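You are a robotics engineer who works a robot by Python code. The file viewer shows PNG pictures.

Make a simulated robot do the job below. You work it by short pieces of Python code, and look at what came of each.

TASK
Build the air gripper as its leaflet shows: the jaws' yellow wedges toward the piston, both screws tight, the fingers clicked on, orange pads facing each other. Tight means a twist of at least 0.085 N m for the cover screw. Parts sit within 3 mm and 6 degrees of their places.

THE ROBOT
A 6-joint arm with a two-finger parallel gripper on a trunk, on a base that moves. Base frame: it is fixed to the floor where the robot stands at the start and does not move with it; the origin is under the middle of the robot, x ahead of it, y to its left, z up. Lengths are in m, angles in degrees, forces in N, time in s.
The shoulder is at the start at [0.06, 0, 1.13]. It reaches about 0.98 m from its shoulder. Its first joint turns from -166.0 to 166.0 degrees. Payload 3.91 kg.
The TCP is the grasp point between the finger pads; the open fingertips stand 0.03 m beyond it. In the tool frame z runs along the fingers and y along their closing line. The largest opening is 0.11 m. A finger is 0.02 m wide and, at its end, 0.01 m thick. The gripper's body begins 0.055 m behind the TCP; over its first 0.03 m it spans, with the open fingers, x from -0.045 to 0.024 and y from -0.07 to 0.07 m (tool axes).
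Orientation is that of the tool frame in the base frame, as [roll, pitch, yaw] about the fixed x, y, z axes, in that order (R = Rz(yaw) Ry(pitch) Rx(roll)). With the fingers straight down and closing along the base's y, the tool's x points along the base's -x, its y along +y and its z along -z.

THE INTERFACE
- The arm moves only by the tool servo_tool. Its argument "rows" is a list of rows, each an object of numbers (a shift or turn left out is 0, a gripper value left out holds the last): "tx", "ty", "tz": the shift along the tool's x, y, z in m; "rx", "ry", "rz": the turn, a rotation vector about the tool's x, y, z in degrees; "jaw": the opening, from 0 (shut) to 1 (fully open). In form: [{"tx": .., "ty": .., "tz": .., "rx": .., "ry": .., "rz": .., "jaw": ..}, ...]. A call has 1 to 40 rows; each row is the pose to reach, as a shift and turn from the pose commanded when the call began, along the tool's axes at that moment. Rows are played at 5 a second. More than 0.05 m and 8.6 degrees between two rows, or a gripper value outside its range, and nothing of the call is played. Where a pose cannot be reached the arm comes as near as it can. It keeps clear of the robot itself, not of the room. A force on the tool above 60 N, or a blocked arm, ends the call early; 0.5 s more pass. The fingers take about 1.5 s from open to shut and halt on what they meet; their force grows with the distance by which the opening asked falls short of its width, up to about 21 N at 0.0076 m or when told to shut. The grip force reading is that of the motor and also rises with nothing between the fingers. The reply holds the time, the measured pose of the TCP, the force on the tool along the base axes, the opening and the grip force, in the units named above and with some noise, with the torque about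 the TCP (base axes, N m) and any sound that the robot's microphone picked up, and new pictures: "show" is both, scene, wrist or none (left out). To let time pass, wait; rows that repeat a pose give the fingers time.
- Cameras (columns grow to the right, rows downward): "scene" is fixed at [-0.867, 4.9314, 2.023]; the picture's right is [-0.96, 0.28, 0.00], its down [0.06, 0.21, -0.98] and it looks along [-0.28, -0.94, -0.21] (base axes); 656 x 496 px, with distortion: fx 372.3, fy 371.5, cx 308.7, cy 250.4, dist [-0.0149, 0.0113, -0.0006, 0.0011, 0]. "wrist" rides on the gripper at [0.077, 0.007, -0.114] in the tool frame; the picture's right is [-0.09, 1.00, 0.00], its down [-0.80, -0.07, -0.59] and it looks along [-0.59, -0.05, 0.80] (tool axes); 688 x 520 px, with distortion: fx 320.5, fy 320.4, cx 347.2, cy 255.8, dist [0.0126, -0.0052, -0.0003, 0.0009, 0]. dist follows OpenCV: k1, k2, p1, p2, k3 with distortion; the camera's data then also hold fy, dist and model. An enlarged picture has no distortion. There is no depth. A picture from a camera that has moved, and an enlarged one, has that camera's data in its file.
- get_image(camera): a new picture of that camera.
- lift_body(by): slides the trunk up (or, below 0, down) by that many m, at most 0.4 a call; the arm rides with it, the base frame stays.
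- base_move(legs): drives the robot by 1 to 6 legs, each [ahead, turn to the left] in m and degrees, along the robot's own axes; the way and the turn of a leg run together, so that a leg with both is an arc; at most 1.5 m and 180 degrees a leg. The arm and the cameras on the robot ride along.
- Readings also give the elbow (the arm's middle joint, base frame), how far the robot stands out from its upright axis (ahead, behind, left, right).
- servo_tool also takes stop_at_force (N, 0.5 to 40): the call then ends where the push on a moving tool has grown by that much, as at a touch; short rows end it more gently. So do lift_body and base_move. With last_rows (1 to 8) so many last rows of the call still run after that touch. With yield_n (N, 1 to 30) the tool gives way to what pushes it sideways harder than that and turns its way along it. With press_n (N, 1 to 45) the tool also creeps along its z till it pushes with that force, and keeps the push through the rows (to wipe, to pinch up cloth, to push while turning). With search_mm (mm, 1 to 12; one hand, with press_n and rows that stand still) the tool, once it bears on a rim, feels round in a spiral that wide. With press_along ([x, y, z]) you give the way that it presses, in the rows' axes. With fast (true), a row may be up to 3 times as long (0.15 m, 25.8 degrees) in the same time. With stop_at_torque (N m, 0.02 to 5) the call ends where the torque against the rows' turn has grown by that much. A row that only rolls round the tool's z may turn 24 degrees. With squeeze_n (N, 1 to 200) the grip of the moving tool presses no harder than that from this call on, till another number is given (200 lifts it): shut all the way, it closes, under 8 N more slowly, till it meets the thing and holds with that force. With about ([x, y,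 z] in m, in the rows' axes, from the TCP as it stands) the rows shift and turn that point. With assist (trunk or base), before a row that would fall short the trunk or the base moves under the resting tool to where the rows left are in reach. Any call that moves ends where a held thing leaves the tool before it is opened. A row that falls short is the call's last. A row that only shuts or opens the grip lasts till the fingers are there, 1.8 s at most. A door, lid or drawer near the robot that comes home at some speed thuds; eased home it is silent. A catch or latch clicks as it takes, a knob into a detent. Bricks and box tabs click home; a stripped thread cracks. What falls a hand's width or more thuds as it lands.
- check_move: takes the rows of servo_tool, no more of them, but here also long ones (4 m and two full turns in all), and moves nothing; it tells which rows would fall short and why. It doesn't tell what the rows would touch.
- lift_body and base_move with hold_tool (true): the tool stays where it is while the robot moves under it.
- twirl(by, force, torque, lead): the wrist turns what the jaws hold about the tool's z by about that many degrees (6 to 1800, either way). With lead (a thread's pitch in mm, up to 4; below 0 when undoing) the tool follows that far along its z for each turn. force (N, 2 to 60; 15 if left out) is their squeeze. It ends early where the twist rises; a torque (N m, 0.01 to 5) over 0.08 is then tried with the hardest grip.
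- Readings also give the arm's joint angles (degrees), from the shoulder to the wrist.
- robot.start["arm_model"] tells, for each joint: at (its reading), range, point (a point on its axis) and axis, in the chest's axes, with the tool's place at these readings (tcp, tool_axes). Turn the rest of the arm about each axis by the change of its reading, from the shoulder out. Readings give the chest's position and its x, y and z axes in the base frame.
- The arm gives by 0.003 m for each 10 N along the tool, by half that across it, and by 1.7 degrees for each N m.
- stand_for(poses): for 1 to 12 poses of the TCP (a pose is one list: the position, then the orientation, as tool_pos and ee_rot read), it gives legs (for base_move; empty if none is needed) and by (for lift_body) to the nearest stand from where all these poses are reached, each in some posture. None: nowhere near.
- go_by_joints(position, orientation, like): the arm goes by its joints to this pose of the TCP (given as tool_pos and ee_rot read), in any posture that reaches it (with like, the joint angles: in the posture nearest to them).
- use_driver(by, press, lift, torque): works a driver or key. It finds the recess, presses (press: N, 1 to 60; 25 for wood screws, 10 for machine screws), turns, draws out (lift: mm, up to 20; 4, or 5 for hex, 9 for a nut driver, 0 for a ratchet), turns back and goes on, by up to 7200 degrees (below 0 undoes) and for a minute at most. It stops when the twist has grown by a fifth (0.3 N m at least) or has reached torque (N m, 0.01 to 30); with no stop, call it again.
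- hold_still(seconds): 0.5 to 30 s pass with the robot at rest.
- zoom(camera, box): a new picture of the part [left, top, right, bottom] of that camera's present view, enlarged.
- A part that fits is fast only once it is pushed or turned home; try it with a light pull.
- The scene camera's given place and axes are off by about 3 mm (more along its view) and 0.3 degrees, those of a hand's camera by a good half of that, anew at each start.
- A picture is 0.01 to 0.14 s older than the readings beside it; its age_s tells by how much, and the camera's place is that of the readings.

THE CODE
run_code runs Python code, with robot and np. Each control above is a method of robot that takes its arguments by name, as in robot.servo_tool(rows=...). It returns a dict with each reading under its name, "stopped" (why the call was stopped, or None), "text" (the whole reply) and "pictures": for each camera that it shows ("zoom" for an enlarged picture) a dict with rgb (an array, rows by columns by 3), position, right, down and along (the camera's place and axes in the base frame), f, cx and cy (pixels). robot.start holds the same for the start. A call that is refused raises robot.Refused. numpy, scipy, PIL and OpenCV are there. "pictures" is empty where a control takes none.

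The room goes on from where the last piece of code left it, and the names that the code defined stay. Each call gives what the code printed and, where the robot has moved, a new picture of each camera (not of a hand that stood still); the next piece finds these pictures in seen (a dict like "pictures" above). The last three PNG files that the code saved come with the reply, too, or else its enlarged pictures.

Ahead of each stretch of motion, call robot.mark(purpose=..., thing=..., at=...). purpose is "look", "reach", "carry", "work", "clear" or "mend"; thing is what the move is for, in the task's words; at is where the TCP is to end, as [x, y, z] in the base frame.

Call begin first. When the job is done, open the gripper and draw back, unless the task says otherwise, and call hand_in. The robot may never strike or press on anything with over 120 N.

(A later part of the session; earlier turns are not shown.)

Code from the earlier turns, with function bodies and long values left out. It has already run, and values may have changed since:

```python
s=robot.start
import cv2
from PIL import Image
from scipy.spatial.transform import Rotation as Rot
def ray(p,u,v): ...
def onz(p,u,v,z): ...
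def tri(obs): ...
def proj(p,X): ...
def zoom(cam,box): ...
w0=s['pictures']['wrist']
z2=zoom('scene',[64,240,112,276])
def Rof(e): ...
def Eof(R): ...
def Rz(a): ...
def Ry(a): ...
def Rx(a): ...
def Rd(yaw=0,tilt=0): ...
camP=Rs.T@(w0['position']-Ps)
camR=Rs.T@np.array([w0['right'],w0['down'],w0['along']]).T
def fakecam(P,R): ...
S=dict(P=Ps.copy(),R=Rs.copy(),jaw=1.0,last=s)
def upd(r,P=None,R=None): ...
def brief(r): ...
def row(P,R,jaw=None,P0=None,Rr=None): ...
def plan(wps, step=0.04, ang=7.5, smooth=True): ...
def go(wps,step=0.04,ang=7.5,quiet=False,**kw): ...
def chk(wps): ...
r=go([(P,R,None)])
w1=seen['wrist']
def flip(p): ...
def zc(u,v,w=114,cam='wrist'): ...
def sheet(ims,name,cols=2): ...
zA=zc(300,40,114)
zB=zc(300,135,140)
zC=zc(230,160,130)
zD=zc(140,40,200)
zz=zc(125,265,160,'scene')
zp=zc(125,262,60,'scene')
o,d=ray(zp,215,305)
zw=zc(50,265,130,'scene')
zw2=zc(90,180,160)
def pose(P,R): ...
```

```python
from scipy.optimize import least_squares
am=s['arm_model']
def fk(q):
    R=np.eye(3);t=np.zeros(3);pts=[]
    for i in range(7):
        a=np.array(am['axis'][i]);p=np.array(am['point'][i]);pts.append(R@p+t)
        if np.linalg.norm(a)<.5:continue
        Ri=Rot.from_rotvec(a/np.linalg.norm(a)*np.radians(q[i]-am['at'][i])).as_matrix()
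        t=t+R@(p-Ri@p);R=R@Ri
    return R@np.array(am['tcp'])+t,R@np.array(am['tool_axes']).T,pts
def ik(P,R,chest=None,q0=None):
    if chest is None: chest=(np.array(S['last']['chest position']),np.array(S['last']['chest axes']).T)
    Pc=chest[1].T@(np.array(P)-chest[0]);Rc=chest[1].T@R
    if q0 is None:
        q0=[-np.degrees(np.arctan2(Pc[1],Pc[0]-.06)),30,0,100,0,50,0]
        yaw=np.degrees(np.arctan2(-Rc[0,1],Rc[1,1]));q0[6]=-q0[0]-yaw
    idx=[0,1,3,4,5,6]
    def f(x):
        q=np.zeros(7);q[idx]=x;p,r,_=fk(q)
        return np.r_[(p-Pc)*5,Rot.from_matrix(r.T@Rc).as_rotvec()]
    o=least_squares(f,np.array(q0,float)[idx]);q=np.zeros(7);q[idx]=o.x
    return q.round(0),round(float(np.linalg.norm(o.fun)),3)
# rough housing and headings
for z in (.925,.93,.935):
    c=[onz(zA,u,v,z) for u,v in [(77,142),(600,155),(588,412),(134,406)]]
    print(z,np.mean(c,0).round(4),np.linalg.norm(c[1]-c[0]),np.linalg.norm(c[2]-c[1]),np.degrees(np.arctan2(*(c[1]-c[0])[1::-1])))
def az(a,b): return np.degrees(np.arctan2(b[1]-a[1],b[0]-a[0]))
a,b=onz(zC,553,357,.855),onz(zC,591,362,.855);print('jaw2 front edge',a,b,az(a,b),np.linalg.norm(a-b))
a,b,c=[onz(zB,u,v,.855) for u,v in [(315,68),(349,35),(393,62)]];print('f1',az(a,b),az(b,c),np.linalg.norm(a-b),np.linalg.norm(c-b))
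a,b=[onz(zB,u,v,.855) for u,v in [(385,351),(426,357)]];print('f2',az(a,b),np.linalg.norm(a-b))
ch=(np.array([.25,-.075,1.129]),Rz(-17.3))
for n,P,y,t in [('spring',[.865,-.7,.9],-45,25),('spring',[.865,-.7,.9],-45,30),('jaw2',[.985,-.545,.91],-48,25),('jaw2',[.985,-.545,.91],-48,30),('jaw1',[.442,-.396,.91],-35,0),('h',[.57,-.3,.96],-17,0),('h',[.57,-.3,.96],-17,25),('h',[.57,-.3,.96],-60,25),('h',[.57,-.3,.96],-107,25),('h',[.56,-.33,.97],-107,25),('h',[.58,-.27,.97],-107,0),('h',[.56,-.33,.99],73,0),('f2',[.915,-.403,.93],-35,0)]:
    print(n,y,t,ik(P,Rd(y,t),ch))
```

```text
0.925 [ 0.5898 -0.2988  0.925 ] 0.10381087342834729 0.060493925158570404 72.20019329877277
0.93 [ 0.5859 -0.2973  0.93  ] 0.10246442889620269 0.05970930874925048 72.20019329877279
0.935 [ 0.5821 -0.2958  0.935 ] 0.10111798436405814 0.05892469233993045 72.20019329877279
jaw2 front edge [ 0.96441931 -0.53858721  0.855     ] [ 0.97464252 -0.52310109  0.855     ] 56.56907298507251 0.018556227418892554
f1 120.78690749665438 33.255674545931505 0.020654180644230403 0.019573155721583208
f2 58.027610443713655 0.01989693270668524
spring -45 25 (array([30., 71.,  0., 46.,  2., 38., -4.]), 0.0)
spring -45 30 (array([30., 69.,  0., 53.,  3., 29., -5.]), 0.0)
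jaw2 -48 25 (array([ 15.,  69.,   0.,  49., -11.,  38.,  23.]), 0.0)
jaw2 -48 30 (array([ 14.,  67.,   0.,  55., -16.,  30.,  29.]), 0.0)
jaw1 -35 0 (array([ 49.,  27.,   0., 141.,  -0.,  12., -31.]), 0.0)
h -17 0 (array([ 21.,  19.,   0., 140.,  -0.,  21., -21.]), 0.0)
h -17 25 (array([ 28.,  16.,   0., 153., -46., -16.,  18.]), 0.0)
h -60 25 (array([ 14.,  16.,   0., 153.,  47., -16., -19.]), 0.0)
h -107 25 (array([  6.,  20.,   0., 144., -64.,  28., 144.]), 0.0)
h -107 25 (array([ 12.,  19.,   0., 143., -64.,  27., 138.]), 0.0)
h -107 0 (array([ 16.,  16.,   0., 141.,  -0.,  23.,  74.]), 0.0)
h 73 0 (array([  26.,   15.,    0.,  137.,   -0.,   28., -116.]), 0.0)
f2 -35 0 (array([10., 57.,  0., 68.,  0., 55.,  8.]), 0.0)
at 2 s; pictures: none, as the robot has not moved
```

```python
robot.mark(purpose='reach',thing='spring',at=[.59,-.40,1.26])
r=robot.base_move(legs=[[0.04,-17.4],[0.22,0]]);upd(r);print(r['text'])
```

```text
time_s: 4.7
tool_pos: [0.5848, -0.4015, 1.2626]
ee_rot: [-179.8, 35.8, 152.3]
wrist_force: [-0.3, -0.3, 0.3]
wrist_torque: [0.0, -0.03, 0.0]
opening: 0.1102
finger_force: 0.1
joint angles: [38.1, -12.7, 0.0, 124.1, 25.7, 38.9, -43.9]
elbow: [0.277, -0.0469, 1.5277]
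trunk travel left (down, up): [-0.555, 0.055]
robot x, y, heading: [0.2535, -0.0761, -17.7]
stands out: [0.455, 0.26, 0.263, 0.282]
chest position: [0.2484, -0.0739, 1.1303]
chest axes: [[0.9525, -0.3045, 0.0005], [0.3045, 0.9525, 0.0], [-0.0005, 0.0001, 1.0]]
at 5 s; pictures: scene, wrist
```

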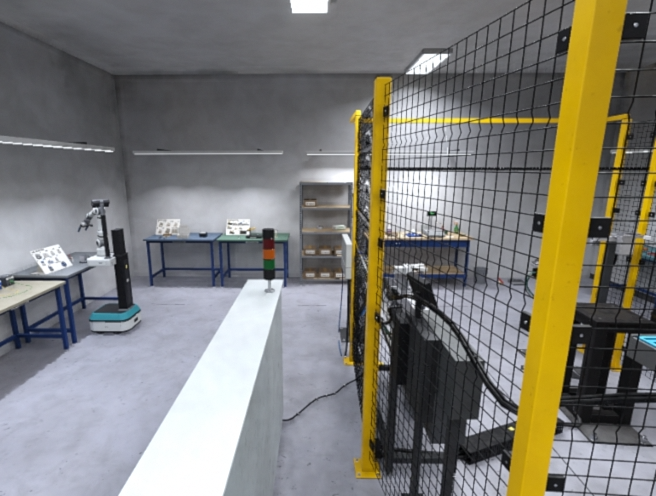

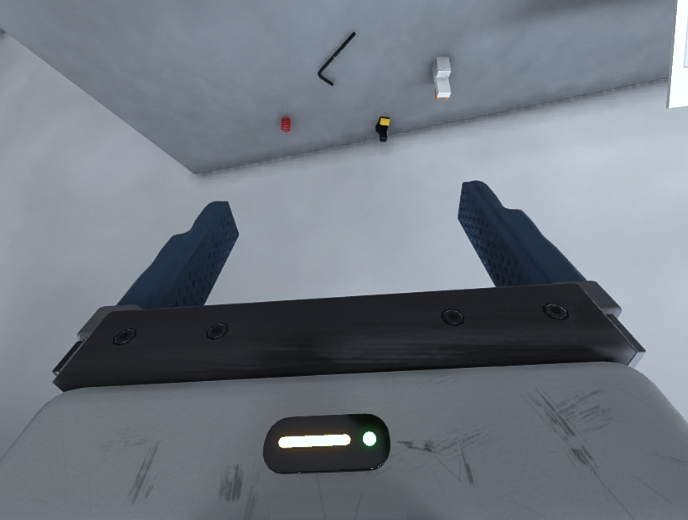

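```python
ps=[robot.get_image(camera='wrist') for i in range(8)]
print(ps[0].keys())
for p in ps: q=p['pictures']['wrist'];print(q['position'],q['along'],q['right'])
def grid(p,st=50):
    im=p['rgb'].copy() if isinstance(p,dict) else p.copy()
    for x in range(0,im.shape[1],st):
        for y in range(0,im.shape[0],st):
            cv2.drawMarker(im,(x,y),(0,255,0),cv2.MARKER_CROSS,5,1)
    for x in range(0,im.shape[1],100):cv2.putText(im,str(x),(x+2,12),0,.4,(0,255,0),1)
    for y in range(100,im.shape[0],100):cv2.putText(im,str(y),(2,y-2),0,.4,(0,255,0),1)
    return im
zS2=zc(286,124,60);zJ2=zc(383,128,60);zF2=zc(442,78,80);zT=zc(215,225,100)
sheet([grid(zS2),grid(zJ2),grid(zF2),grid(zT)],'a.png')
print({k:v for k,v in zS2.items() if k!='rgb'},zS2['rgb'].shape)
```

```text
dict_keys(['stopped', 'text', 'taken', 'pictures'])
[ 0.4734 -0.3344  1.3109] [ 0.8156 -0.4922 -0.3044] [0.5293 0.8471 0.0481]
[ 0.4734 -0.3344  1.3109] [ 0.8156 -0.4922 -0.3044] [0.5293 0.8471 0.0481]
[ 0.4734 -0.3344  1.3109] [ 0.8156 -0.4922 -0.3044] [0.5293 0.8471 0.0481]
[ 0.4734 -0.3344  1.3109] [ 0.8156 -0.4922 -0.3044] [0.5293 0.8471 0.0481]
[ 0.4734 -0.3344  1.3109] [ 0.8156 -0.4922 -0.3044] [0.5293 0.8471 0.0481]
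[ 0.4734 -0.3344  1.3109] [ 0.8156 -0.4922 -0.3044] [0.5293 0.8471 0.0481]
[ 0.4734 -0.3344  1.3109] [ 0.8156 -0.4922 -0.3044] [0.5293 0.8471 0.0481]
[ 0.4734 -0.3344  1.3109] [ 0.8156 -0.4922 -0.3044] [0.5293 0.8471 0.0481]
{'position': array([ 0.4734, -0.3344,  1.3109]), 'right': array([0.5293, 0.8471, 0.0481]), 'down': array([ 0.2341, -0.2003,  0.9513]), 'along': array([ 0.8156, -0.4922, -0.3044]), 'f': 3614.1, 'cx': 1033.6, 'cy': 1740.6, 'age_s': 0.027} (516, 688, 3)
at 5 s; pictures: a.png
```

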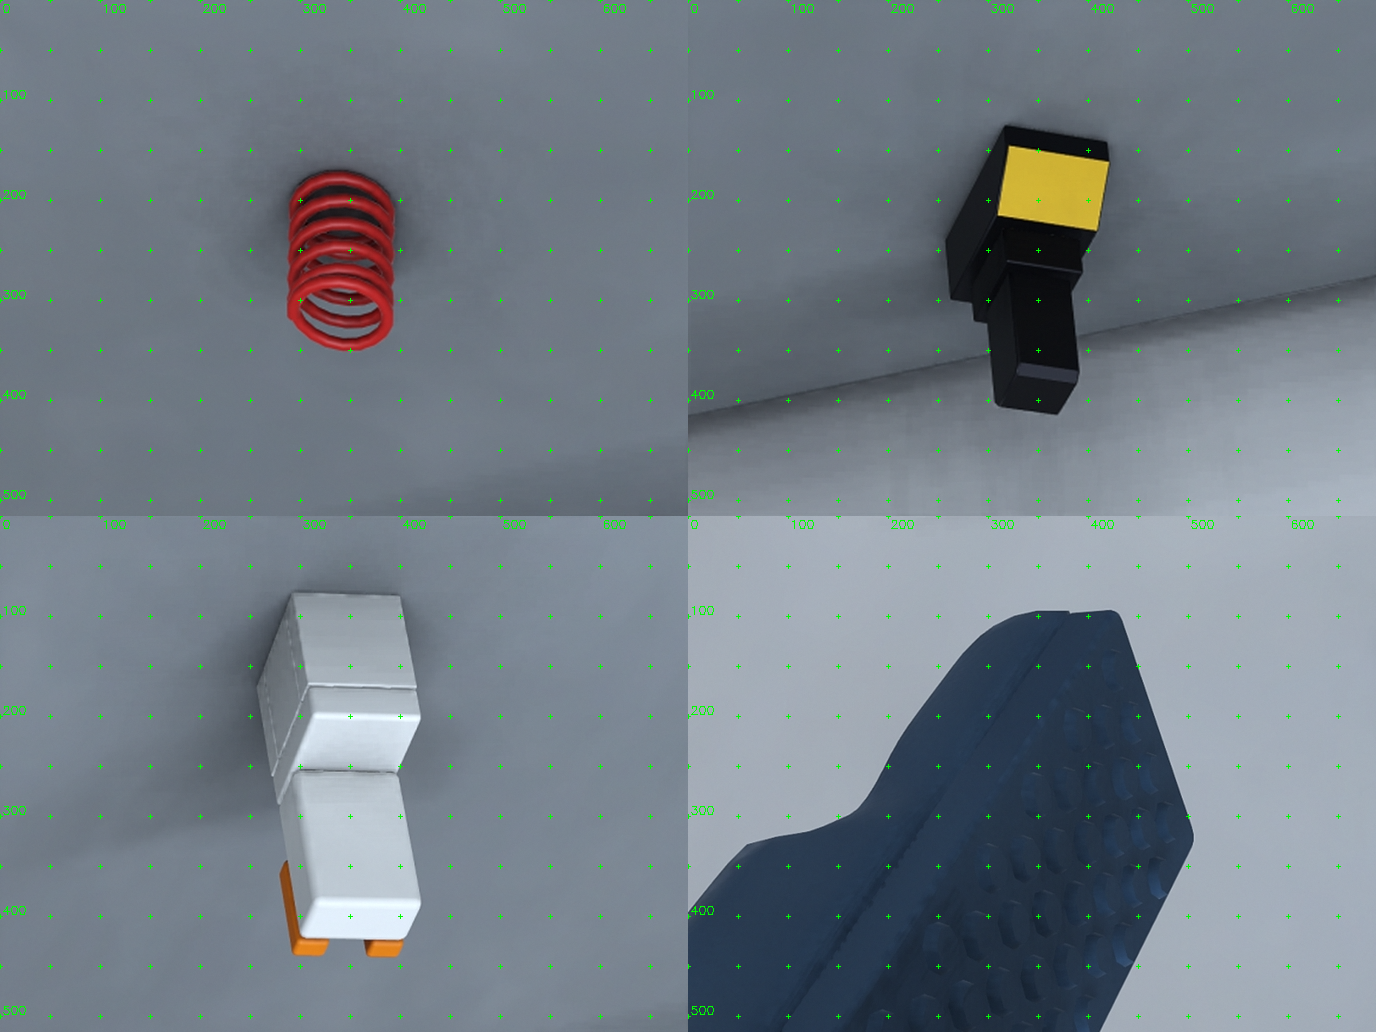

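```python
def toolcam(p):
    d=dict(p);d.update(position=camP,right=camR[:,0],down=camR[:,1],along=camR[:,2]);return d
def onpl(p,u,v,n,c):
    o,d=ray(p,u,v);n=np.array(n,float);return o+d*(c-o@n)/(d@n)
Rm=Rof(r['ee_rot']);print(Rm.T@(zS2['position']-np.array(r['tool_pos'])),Rm.T@zS2['along'],Rm.T@zS2['right'])
for u,v in [(428,95),(507,324),(412,514),(130,514)]: print(onpl(toolcam(zT),u,v,[0,1,0],-.0551).round(4))
zT2=zc(480,208,100);Image.fromarray(grid(zT2)).save('a.png')
print('spring top',tri([(zS2,340,312),(zC,131,346)]),'bot',tri([(zS2,342,211),(zC,134,306)]))
print('jaw',tri([(zJ2,318,125),(zC,553,357)]),tri([(zJ2,419,142),(zC,591,362)]))
print('f2',tri([(zF2,294,77),(zB,385,351)]),tri([(zF2,400,80),(zB,426,357)]))
```

```text
[ 0.07704189  0.00722463 -0.1151417 ] [-0.59319755 -0.05386175  0.80333003] [-0.08886174  0.99606847  0.00130736]
[ 0.0148 -0.0551  0.0218]
[-0.0041 -0.0551  0.0219]
[-0.0041 -0.0551 -0.001 ]
[ 0.016  -0.0551 -0.027 ]
spring top (array([ 0.86705264, -0.69966173,  0.87372277]), [0.0005, 0.0005]) bot (array([ 0.86537353, -0.69848043,  0.85393108]), [0.0009, 0.0009])
jaw (array([ 0.96200365, -0.5364886 ,  0.85723918]), [0.0008, 0.0008]) (array([ 0.98503663, -0.52717074,  0.84895267]), [0.0012, 0.0012])
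f2 (array([ 0.89640273, -0.40475309,  0.85555082]), [0.0007, 0.0007]) (array([ 0.90998906, -0.3886556 ,  0.85358515]), [0.001, 0.001])
at 5 s; pictures: a.png
```

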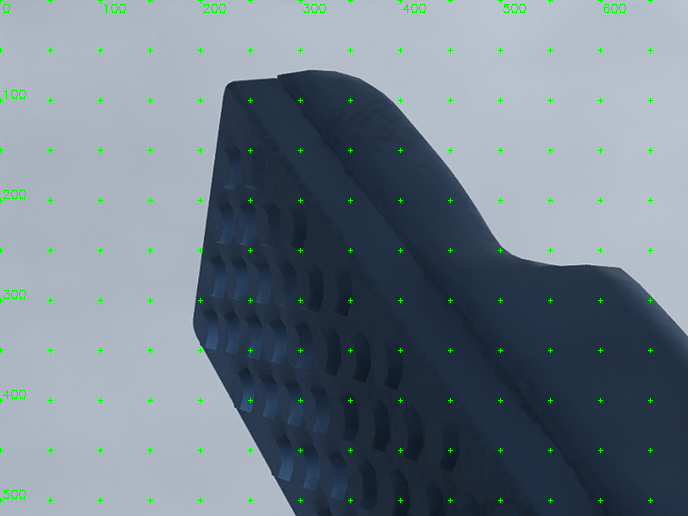

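```python
for u,v in [(226,80),(190,330),(296,514)]: print(onpl(toolcam(zT2),u,v,[0,1,0],.0551).round(4), onpl(toolcam(zT2),u,v,[0,0,1],.03).round(4))
for u,v in [(428,93),(508,324),(412,514)]: print(onpl(toolcam(zT),u,v,[0,0,1],.03).round(4))
```

```text
[0.0119 0.0551 0.0283] [0.0111 0.0557 0.03  ]
[-0.0084  0.0551  0.0289] [-0.0091  0.0555  0.03  ]
[-0.0078  0.0551  0.0038] [-0.0269  0.0659  0.03  ]
[ 0.0111 -0.0588  0.03  ]
[-0.009  -0.0587  0.03  ]
[-0.0268 -0.0721  0.03  ]
at 5 s; pictures: none, as the robot has not moved
```

```python
def tcp(T,R,d=0.03): return np.array(T,float)-R[:,2]*d
for t in (12,14,16,18,20):
    R=Rd(-47,t);print(t,ik(tcp([.866,-.699,.87],R),R),ik(tcp([.866,-.699,.93],R),R))
    chk([(tcp([.85,-.68,.93],R),R),(tcp([.866,-.699,.87],R),R)])
for y in (-17.8,-47,-70,-90,-107.8,0,30,72):
    R=Rd(y,16);print(y,ik(tcp([.586,-.297,.935],R),R),ik(tcp([.586,-.297,1.0],R),R))
```

```text
12 (array([30., 87.,  0., 11.,  0., 69., -0.]), 0.014) (array([30., 82.,  0., 11.,  0., 74., -0.]), 0.014)
would fall short: row 2 (row 2: the arm is stretched; short by 0.009 m and 0.0 degrees; no clear posture reaches the last pose from here; it does with the base 0.1 m ahead and 0.0 to the left; it does with the tool turned by [-22.0, -20.0, 0.0] degrees about the base axes; with assist the robot looks for a place from which the rows are in reach)
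14 (array([30., 82.,  0., 23.,  0., 62., -0.]), 0.0) (array([30., 77.,  0., 23.,  0., 66., -0.]), 0.0)
every row is in reach
16 (array([30., 78.,  0., 31.,  0., 55., -0.]), 0.0) (array([30., 73.,  0., 31.,  0., 60., -0.]), 0.0)
every row is in reach
18 (array([30., 75.,  0., 37.,  0., 50., -0.]), 0.0) (array([30., 70.,  0., 37.,  0., 54., -0.]), 0.0)
every row is in reach
20 (array([30., 73.,  0., 42.,  0., 45., -0.]), 0.0) (array([30., 68.,  0., 42.,  0., 50., -0.]), 0.0)
every row is in reach
-17.8 (array([ 22.,  16.,   0., 148.,  75.,   6., -97.]), 0.0) (array([ 22.,   4.,   0., 145.,  22.,  17., -42.]), 0.0)
-47 (array([ 16.,  16.,   0., 148., -80.,   4.,  93.]), 0.0) (array([ 16.,   4.,   0., 146., -14.,  15.,  27.]), 0.0)
-70 (array([ 11.,  17.,   0., 146., -65.,  12., 104.]), 0.0) (array([ 11.,   5.,   0., 144., -30.,  21.,  68.]), 0.0)
-90 (array([  9.,  18.,   0., 143., -52.,  18., 113.]), 0.0) (array([  9.,   7.,   0., 141., -32.,  28.,  92.]), 0.0)
-107.8 (array([  8.,  20.,   0., 140., -42.,  24., 122.]), 0.0) (array([  8.,  10.,   0., 138., -30.,  34., 107.]), 0.0)
0 (array([  26.,   17.,    0.,  146.,   63.,   12., -105.]), 0.0) (array([ 26.,   6.,   0., 144.,  31.,  22., -71.]), 0.0)
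30 (array([  29.,   19.,    0.,  141.,   45.,   22., -119.]), 0.0) (array([  29.,    9.,    0.,  139.,   31.,   32., -103.]), 0.0)
72 (array([  28.,   23.,    0.,  134.,   26.,   34., -141.]), 0.0) (array([  28.,   14.,    0.,  132.,   21.,   44., -134.]), 0.0)
at 5 s; pictures: scene, wrist
```

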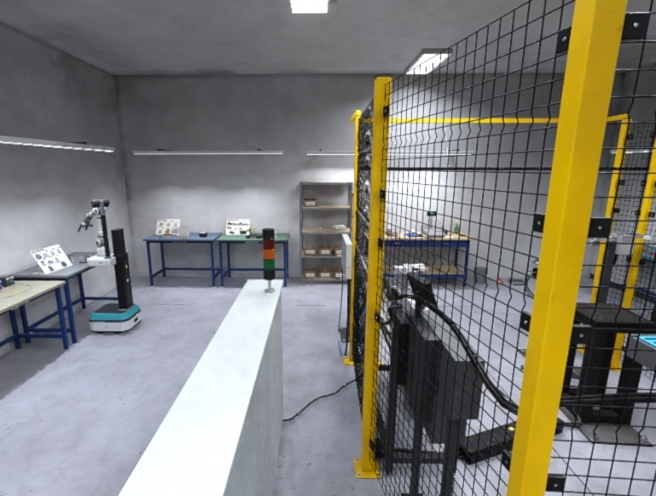

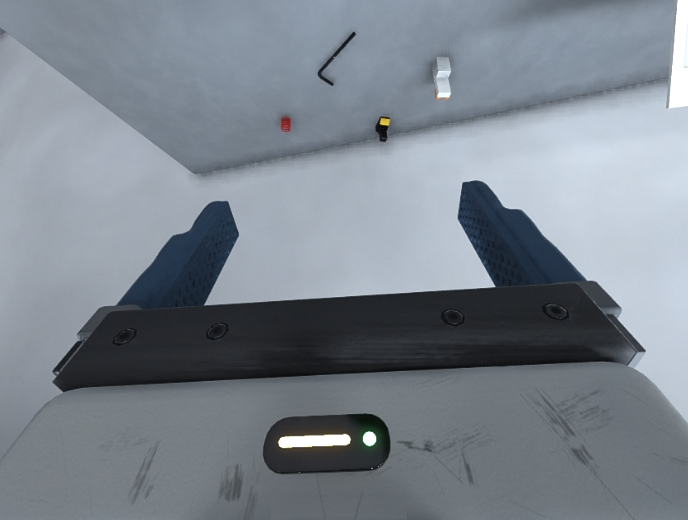

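```python
Rsp=Rd(-47,16)
robot.mark(purpose='reach',thing='spring',at=list(tcp([.866,-.699,.870],Rsp)))
r=go([(tcp([.850,-.682,.96],Rsp),Rsp,0.34),(tcp([.864,-.697,.912],Rsp),Rsp,0.34,0.02)])
def zat(X,w=80):
    p=robot.get_image(camera='wrist')['pictures']['wrist'];u,v=proj(p,X);return zc(u,v,w)
zS3=zat([.866,-.699,.88],150);Image.fromarray(grid(zS3)).save('a.png')
print(S['P'],Eof(S['R']))
```

```text
t 8.2 pos [0.8596, -0.6906, 0.9412] rot [-180.0, 16.0, 132.8] F [-0.1, 0.1, -0.2] T [0.02, -0.04, 0.01] open 0.0374 ff 0.0 stop None J [29.6, 73.4, 0.0, 33.1, 0.0, 57.5, -0.2]
   > joints allow a turn about the tool's z of: [170.0, -170.0]
[ 0.85836047 -0.69095235  0.94083785] [180.  16. 133.]
at 8 s; pictures: scene, wrist, a.png
```

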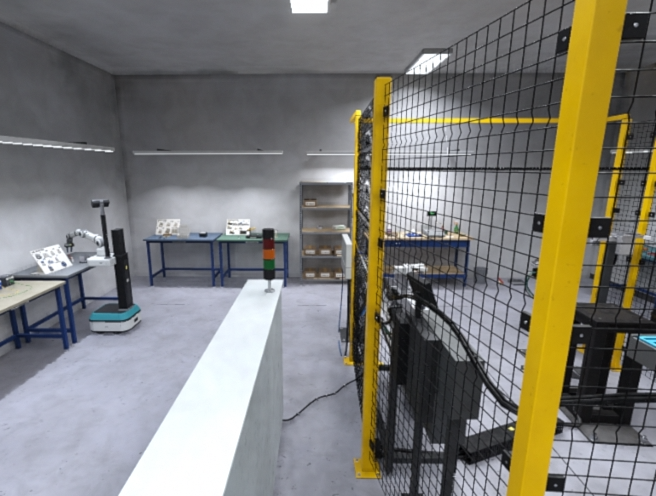

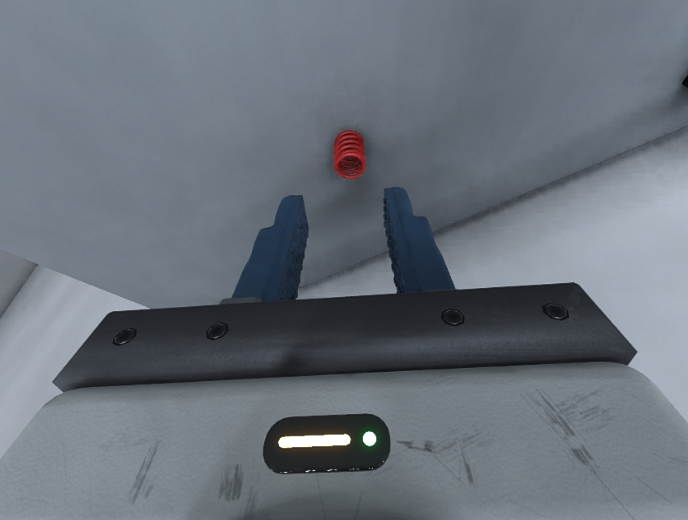

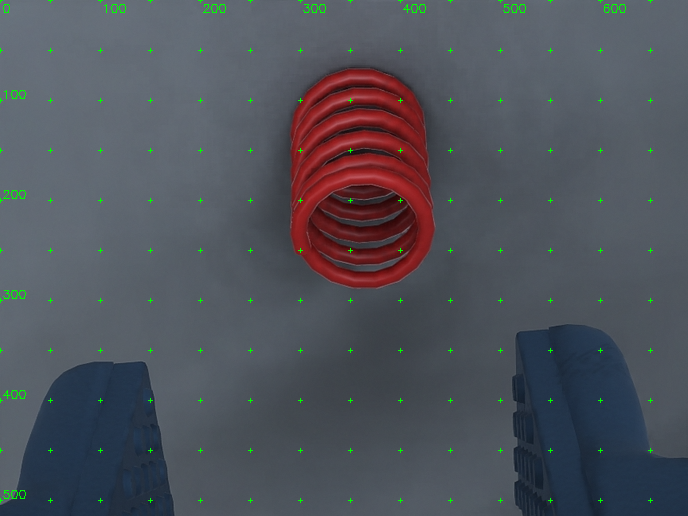

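```python
for u,v in [(147,360),(516,331)]: print(onpl(toolcam(zS3),u,v,[0,0,1],.03).round(4))
Rm=Rof(r['ee_rot']);print(Rm.T@(zS3['position']-np.array(r['tool_pos'])),Rm.T@zS3['along'],Rm.T@zS3['right'])
print(tri([(zS2,340,312),(zC,131,346),(zS3,362,227)]),tri([(zS2,342,211),(zC,134,306),(zS3,358,126)]))
for z in (.853,.855,.857): print(onz(zS3,358,126,z).round(4),np.linalg.norm(onz(zS3,291,128,z)-onz(zS3,426,120,z)))
for z in (.872,.874,.876,.878): print(onz(zS3,362,227,z).round(4),np.linalg.norm(onz(zS3,291,230,z)-onz(zS3,434,224,z)))
```

```text
[ 0.0111 -0.0212  0.03  ]
[0.0111 0.0185 0.03  ]
[ 0.07703641  0.0058477  -0.11467648] [-0.59230555 -0.0509181   0.80421548] [-8.64313217e-02  9.96201366e-01 -4.95493614e-04]
(array([ 0.86747724, -0.69900882,  0.87360642]), [0.0003, 0.0013, 0.0016]) (array([ 0.86620119, -0.69793733,  0.85355891]), [0.0001, 0.0019, 0.0019])
[ 0.8675 -0.6965  0.853 ] 0.018520129730469025
[ 0.8666 -0.6956  0.855 ] 0.018311098920869996
[ 0.8658 -0.6946  0.857 ] 0.018102068111270977
[ 0.869  -0.6985  0.872 ] 0.01868164596330894
[ 0.8681 -0.6974  0.874 ] 0.018445468391080057
[ 0.8671 -0.6962  0.876 ] 0.0182092908188511
[ 0.8661 -0.6951  0.878 ] 0.017973113246622048
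at 8 s; pictures: none, as the robot has not moved
```

```python
camP=np.array([.0773,.0066,-.1144]);U,_,Vt=np.linalg.svd(camR);camR=U@Vt
CAL=dict(dp=np.array([-.0011,.0014,0.]),dr=np.zeros(3))
def toolof(p):
    C=np.array([p['right'],p['down'],p['along']]).T;U,_,Vt=np.linalg.svd(C);R=U@Vt@camR.T
    return np.array(p['position'])-R@camP,R
def cal(p,dp=None,dr=None):
    dp=CAL['dp'] if dp is None else dp;dr=CAL['dr'] if dr is None else dr
    P,R=toolof(p);C=R@Rot.from_rotvec(dr).as_matrix()@camR
    d=dict(p);d.update(position=P+R@(camP+dp),right=C[:,0],down=C[:,1],along=C[:,2]);return d
def tcal(p,dp=None,dr=None):
    dp=CAL['dp'] if dp is None else dp;dr=CAL['dr'] if dr is None else dr
    C=Rot.from_rotvec(dr).as_matrix()@camR
    d=dict(p);d.update(position=camP+dp,right=C[:,0],down=C[:,1],along=C[:,2]);return d
def ctri(obs): return tri([(cal(p),u,v) for p,u,v in obs])
P,R=toolof(zS3);print(P,Eof(R))
print(ctri([(zS2,340,312),(zC,131,346),(zS3,362,227)]),ctri([(zS2,342,211),(zC,134,306),(zS3,358,126)]))
for z in (.851,.853,.855): print(onz(cal(zS3),358,126,z).round(4),onz(cal(zS3),362,227,z+.0225).round(4))
```

```text
[ 0.85929483 -0.69116158  0.94156049] [179.93220802  16.01596176 132.80620383]
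(array([ 0.86952288, -0.6988665 ,  0.87350448]), [0.0003, 0.0011, 0.0014]) (array([ 0.86824833, -0.69779718,  0.85341146]), [0.0001, 0.0017, 0.0017])
[ 0.8702 -0.6975  0.851 ] [ 0.8702 -0.6976  0.8735]
[ 0.8694 -0.6965  0.853 ] [ 0.8692 -0.6965  0.8755]
[ 0.8685 -0.6955  0.855 ] [ 0.8682 -0.6954  0.8775]
at 8 s; pictures: none, as the robot has not moved
```

```python
LOG=[]
def pic(): return robot.get_image(camera='wrist')['pictures']['wrist']
def sync():
    p=pic();P,R=toolof(p);L=S['last']
    LOG.append((np.array(L['tool_pos']),Rof(L['ee_rot']),P,R))
    S['P'],S['R']=P,R;return p
def tip(): 
    P,R=toolof(pic());return (P+R[:,2]*.03).round(4),Eof(R).round(2)
sync()
r=go([(tcp([.8695,-.697,.885],Rsp),Rsp,0.30,0.015),(tcp([.870,-.6975,.869],Rsp),Rsp,0.28,0.008)])
print(tip())
r=go([(S['P'],None,0.0)],squeeze_n=8)
print(tip())
zS4=zat([.87,-.6975,.868],130);Image.fromarray(grid(zS4)).save('a.png')
```

```text
t 9.5 pos [0.8627, -0.6913, 0.8995] rot [-180.0, 15.9, 133.3] F [0.5, 0.0, -0.7] T [-0.02, 0.02, 0.0] open 0.0313 ff 0.1 stop None J [29.5, 78.4, 0.0, 29.5, 0.1, 56.2, -0.6]
   > joints allow a turn about the tool's z of: [170.0, -170.0]
(array([ 0.8683, -0.6992,  0.8703]), array([-179.91,   15.99,  133.32]))
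t 11.3 pos [0.863, -0.6908, 0.8992] rot [-179.9, 15.9, 133.3] F [-0.3, -0.5, -0.4] T [0.0, 0.03, 0.01] open 0.0 ff 2.8 stop None J [29.5, 78.4, 0.0, 29.4, 0.1, 56.3, -0.5]
   > mean force: [0.12, 0.05, 0.09]
   > joints allow a turn about the tool's z of: [170.0, -170.0]
(array([ 0.8686, -0.6987,  0.87  ]), array([-179.87,   15.94,  133.33]))
at 11 s; pictures: scene, wrist, a.png
```

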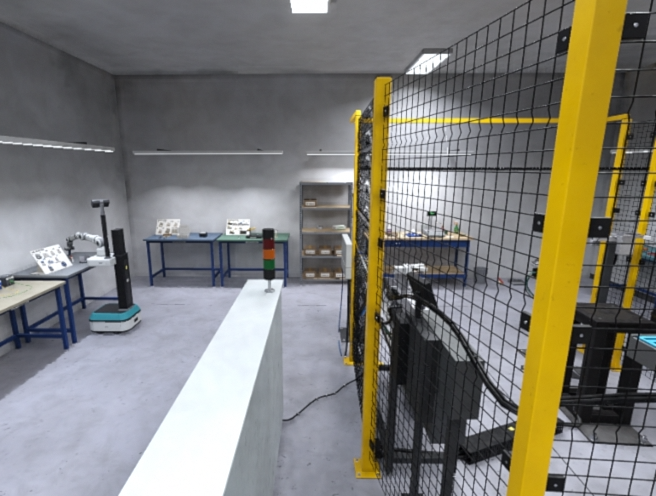

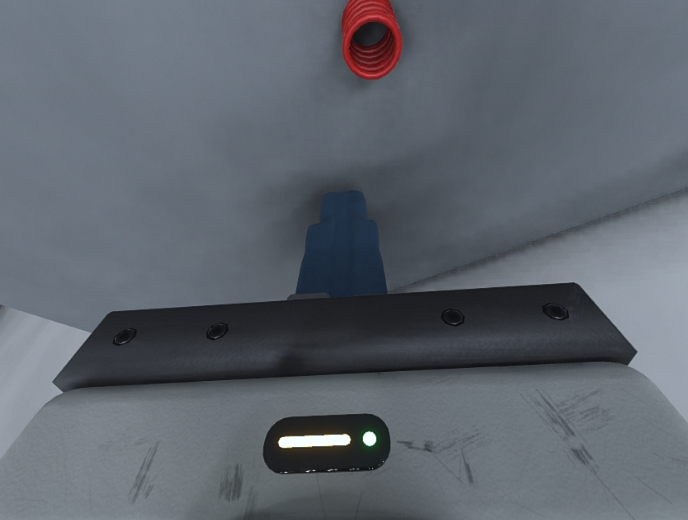

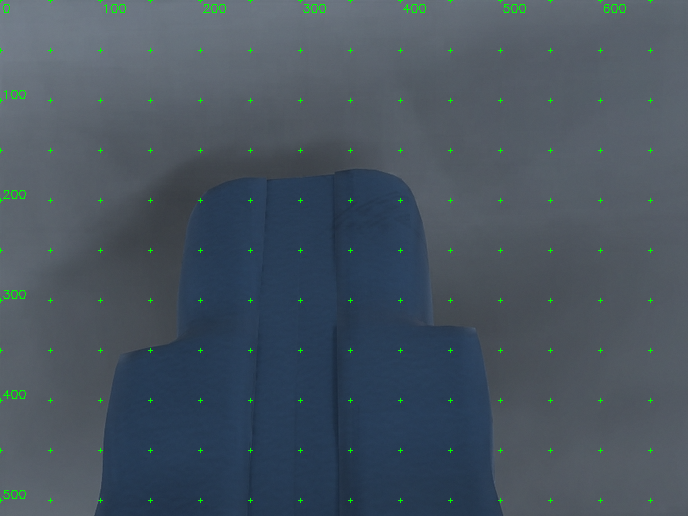

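```python
zS5=zc(372,45,130);Image.fromarray(grid(zS5)).save('a.png')
zq=zc(70,255,24,'scene');Image.fromarray(grid(zq)).save('b.png')
print(onpl(tcal(zS4),300,176,[0,0,1],.03))
```

```text
[ 0.00895127 -0.00018041  0.03      ]
at 11 s; pictures: a.png, b.png
```

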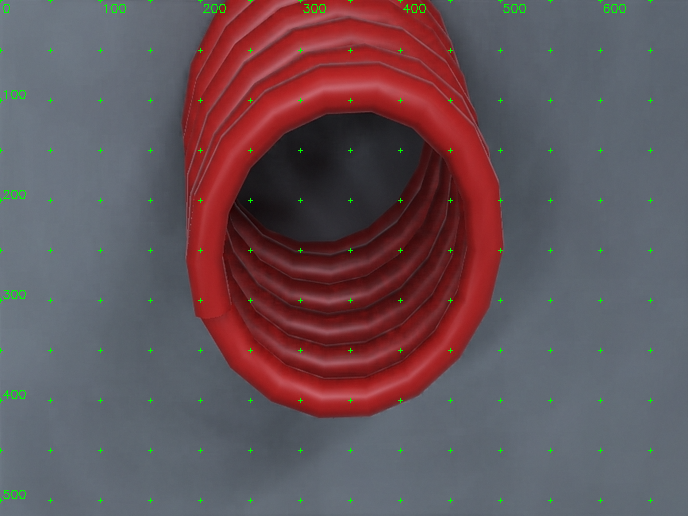

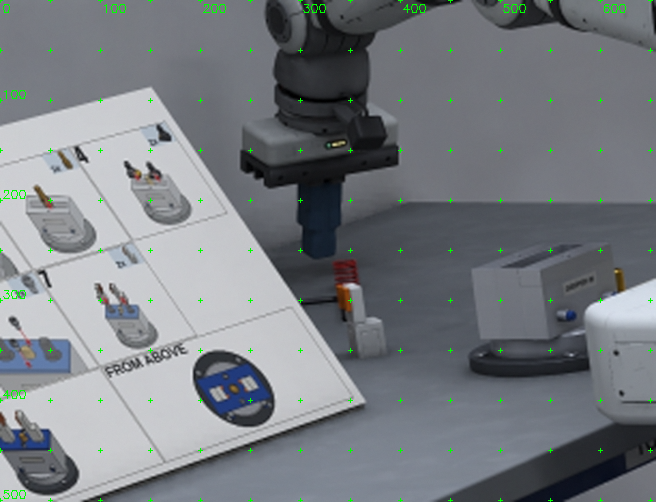

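```python
def redmask(p):
    a=p['rgb'].astype(int);return ((a[...,0]-np.maximum(a[...,1],a[...,2]))>25).astype(np.uint8)
def hullpts(m):
    cs,_=cv2.findContours(m,cv2.RETR_EXTERNAL,cv2.CHAIN_APPROX_NONE);c=max(cs,key=cv2.contourArea);return c[:,0].astype(float)
th=np.linspace(0,2*np.pi,90,endpoint=False)
def projN(p,X):
    d=np.array(X)-p['position'];z=d@p['along'];return np.c_[p['cx']+p['f']*(d@p['right'])/z,p['cy']+p['f']*(d@p['down'])/z]
def circ(c,r,z): return np.c_[c[0]+r*np.cos(th),c[1]+r*np.sin(th),np.full(len(th),z)]
def supp_res(p,pts,X,dirs):
    D=np.c_[np.cos(dirs),np.sin(dirs)]
    return (projN(p,X)@D.T).max(0)-(pts@D.T).max(0)-.5
def springX(c,r,z0,z1): return np.vstack([circ(c,r,z0+.001),circ(c,r,z1-.001),circ(c,r-.0003,z0+.0003),circ(c,r-.0003,z1-.0003),circ(c,r-.001,z0),circ(c,r-.001,z1)])
alld=np.radians(np.arange(0,360,15));lowd=np.radians(np.arange(-15,200,15))
H=[hullpts(redmask(p)) for p in (zC,zS2,zS3,zS5)]
for zt in (.848,.850,.852,.854):
    out=[]
    for p,h in zip((zC,zS2,zS3),H):
        o=least_squares(lambda x:supp_res(cal(p),h,springX(x[:2],x[2],zt,zt+x[3]),alld),[.87,-.7,.009,.022],x_scale=.001);out.append(o.x.round(4))
    hh=out[2][3]
    o=least_squares(lambda x:supp_res(cal(zS5),H[3],springX(x[:2],x[2],zt,zt+hh),lowd),[.83,-.65,.009],x_scale=.001);out.append(o.x.round(5))
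    print(zt,*out)
```

```text
0.848 [ 0.873  -0.7041  0.0095  0.0241] [ 0.8721 -0.7014  0.0094  0.024 ] [ 0.8716 -0.6991  0.0096  0.0241] [ 0.83116 -0.63675  0.00974]
0.85 [ 0.8705 -0.7018  0.0094  0.024 ] [ 0.8704 -0.6998  0.0093  0.0239] [ 0.8707 -0.6981  0.0095  0.0239] [ 0.83064 -0.63635  0.00959]
0.852 [ 0.868  -0.6996  0.0094  0.0239] [ 0.8687 -0.6982  0.0093  0.0238] [ 0.8698 -0.6972  0.0094  0.0236] [ 0.83015 -0.63597  0.00945]
0.854 [ 0.8655 -0.6973  0.0094  0.0238] [ 0.867  -0.6966  0.0092  0.0237] [ 0.869  -0.6962  0.0093  0.0234] [ 0.82963 -0.63558  0.0093 ]
at 11 s; pictures: none, as the robot has not moved
```

```python
sync();Rsp=Rd(-46,0)
robot.mark(purpose='mend',thing='spring',at=list(tcp([.8302,-.636,.863],Rsp)))
r=go([(tcp([.855,-.675,.895],Rd(-46,11)),Rd(-46,11),0.15),(tcp([.834,-.641,.897],Rsp),Rsp,0.32),(tcp([.8302,-.636,.884],Rsp),Rsp,0.32,0.01)],step=.025)
print(tip())
def fitspring(p,zt=.852,x0=(.83,-.636)):
    h=hullpts(redmask(p))
    o=least_squares(lambda x:supp_res(cal(p),h,springX(x[:2],x[2],zt,zt+x[3]),alld),[x0[0],x0[1],.009,.022],x_scale=.001);return o.x.round(5),np.abs(o.fun).max().round(1)
zS6=zat([.83,-.636,.868],130);Image.fromarray(grid(zS6)).save('a.png')
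for zt in (.85,.852,.854):print(zt,fitspring(zS6,zt))
```

```text
t 13.0 pos [0.8322, -0.6341, 0.9125] rot [179.7, 0.2, 133.7] F [-0.9, 0.8, 0.3] T [0.01, 0.01, 0.02] open 0.0358 ff 0.0 stop None J [28.3, 73.6, 0.0, 35.9, 0.3, 70.2, 0.2]
   > joints allow a turn about the tool's z of: [170.0, -170.0]
(array([ 0.8323, -0.6358,  0.8841]), array([179.72,   0.21, 133.64]))
0.85 (array([ 0.83191, -0.63806,  0.00953,  0.02429]), np.float64(1.8))
0.852 (array([ 0.83138, -0.63735,  0.00942,  0.02404]), np.float64(1.8))
0.854 (array([ 0.83084, -0.63665,  0.00931,  0.02379]), np.float64(1.8))
at 13 s; pictures: scene, wrist, a.png
```

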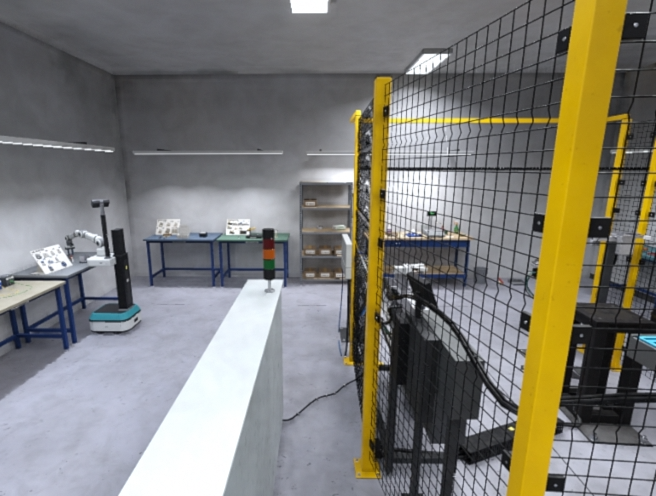

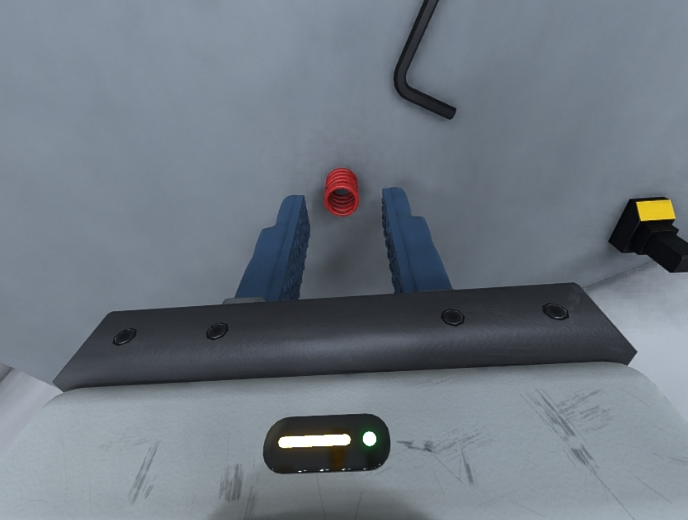

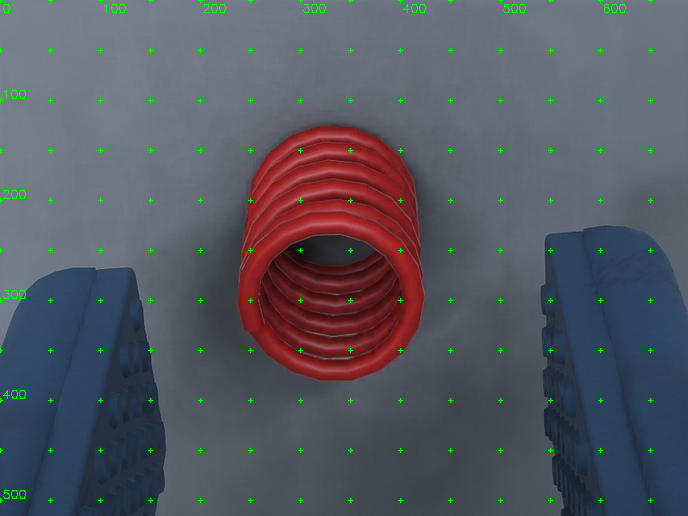

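```python
zJ3=zc(650,235,100)
sync()
r=go([(tcp([.8312,-.6371,.863],Rsp),Rsp,0.26,0.007)])
print(tip())
zS7=zat([.83,-.636,.868],130);Image.fromarray(grid(zS7)).save('a.png')
for zt in (.85,.852,.854):print(zt,fitspring(zS7,zt))
```

```text
t 14.1 pos [0.8314, -0.6367, 0.89] rot [-179.7, 0.0, 134.1] F [-0.1, 0.2, -0.1] T [-0.02, -0.01, -0.03] open 0.0289 ff 0.2 stop None J [28.3, 76.0, 0.0, 34.3, -0.4, 69.6, 0.0]
   > joints allow a turn about the tool's z of: [170.0, -170.0]
(array([ 0.8311, -0.6366,  0.8627]), array([-1.7969e+02,  7.0000e-02,  1.3407e+02]))
0.85 (array([ 0.83165, -0.63685,  0.0095 ,  0.02455]), np.float64(2.1))
0.852 (array([ 0.83104, -0.63607,  0.00938,  0.02426]), np.float64(2.1))
0.854 (array([ 0.83044, -0.63528,  0.00925,  0.02397]), np.float64(2.1))
at 14 s; pictures: scene, wrist, a.png
```

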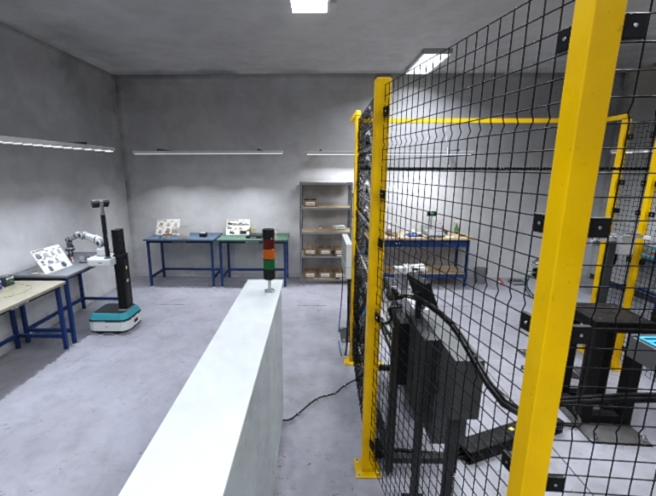

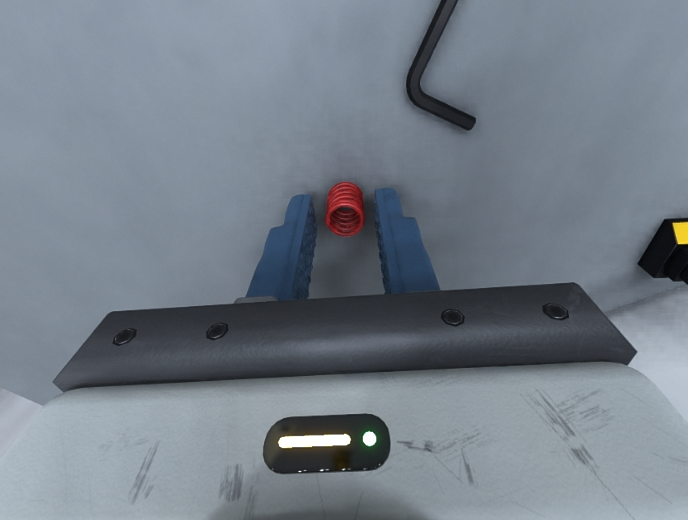

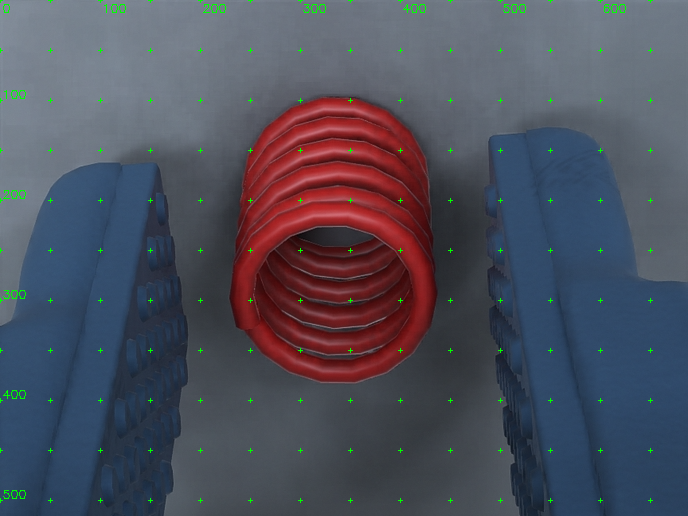

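```python
r=go([(S['P'],None,0.0)],squeeze_n=6)
print(tip())
zS8=zat([.83,-.636,.868],130);Image.fromarray(grid(zS8)).save('a.png')
for zt in (.85,.852,.854):print(zt,fitspring(zS8,zt))
```

```text
t 15.5 pos [0.8311, -0.6369, 0.8896] rot [-179.7, 0.0, 134.1] F [-0.5, -1.0, 0.3] T [-0.01, -0.04, 0.02] open 0.0174 ff 5.5 stop None J [28.3, 76.1, 0.0, 34.2, -0.4, 69.7, 0.0]
   > mean force: [-0.43, -0.24, 0.24]
   > joints allow a turn about the tool's z of: [170.0, -170.0]
(array([ 0.8309, -0.6369,  0.8624]), array([-1.7967e+02,  3.0000e-02,  1.3406e+02]))
0.85 (array([ 0.83123, -0.63733,  0.00918,  0.02546]), np.float64(3.8))
0.852 (array([ 0.83063, -0.63655,  0.00906,  0.02515]), np.float64(3.8))
0.854 (array([ 0.83003, -0.63576,  0.00894,  0.02485]), np.float64(3.8))
at 16 s; pictures: scene, wrist, a.png
```

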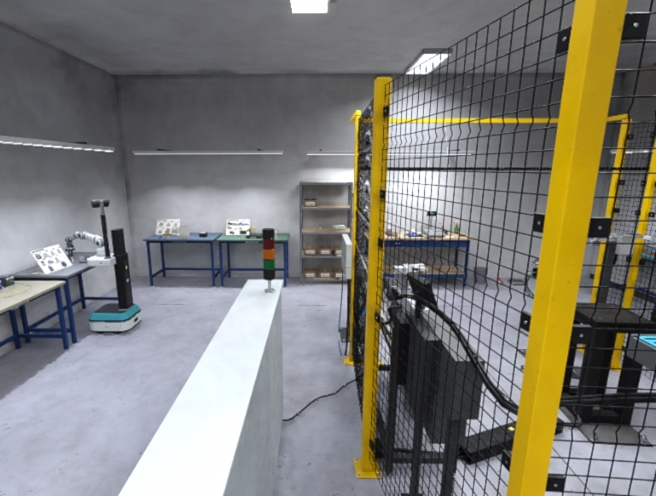

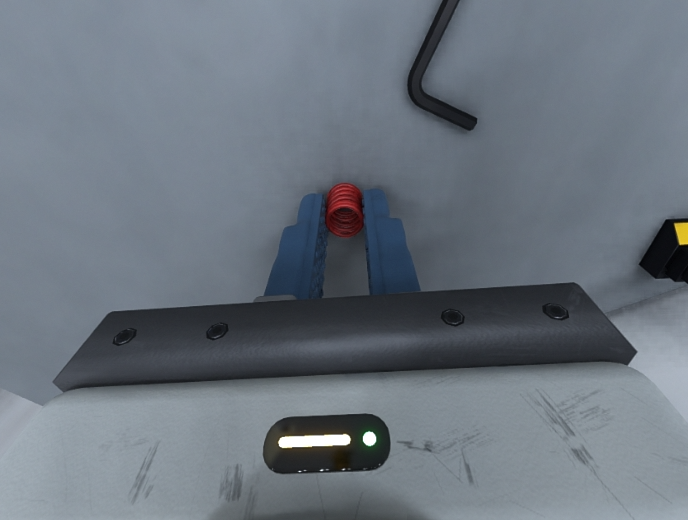

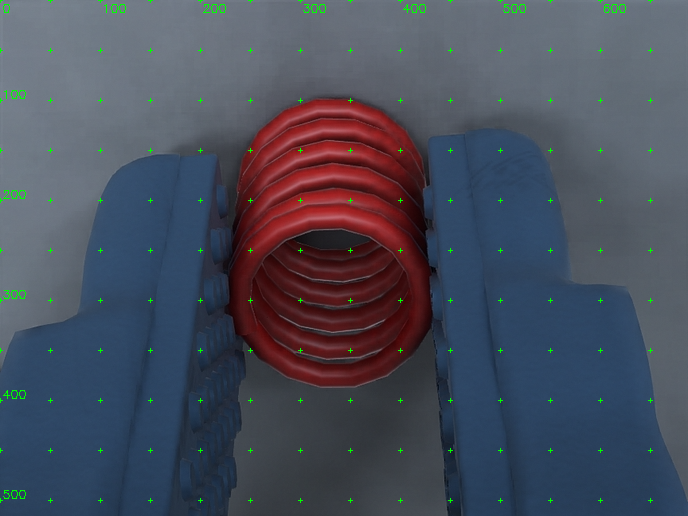

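```python
sync();Rh=Rd(-17.8,0)
robot.mark(purpose='carry',thing='spring',at=list(tcp([.587,-.297,.933],Rh)))
r=go([(tcp([.826,-.630,.90],Rsp),Rsp,None,.02),(tcp([.78,-.57,.98],Rd(-41)),Rd(-41),None),(tcp([.62,-.34,1.0],Rd(-21)),Rd(-21),None),(tcp([.587,-.297,.985],Rh),Rh,None,.02)])
print(tip())
zH1=zat([.587,-.297,.93],230);Image.fromarray(grid(zH1)).save('a.png')
```

```text
t 19.2 pos [0.5841, -0.2967, 1.0155] rot [180.0, 0.0, 162.4] F [0.2, -0.4, 0.5] T [0.01, 0.01, 0.01] open 0.0174 ff 5.5 stop None J [18.9, 11.7, 0.0, 136.2, 0.1, 32.2, -18.9]
   > joints allow a turn about the tool's z of: [190.0, -150.0]
(array([ 0.5852, -0.2982,  0.9853]), array([ 1.7991e+02, -5.0000e-02,  1.6220e+02]))
at 19 s; pictures: scene, wrist, a.png
```

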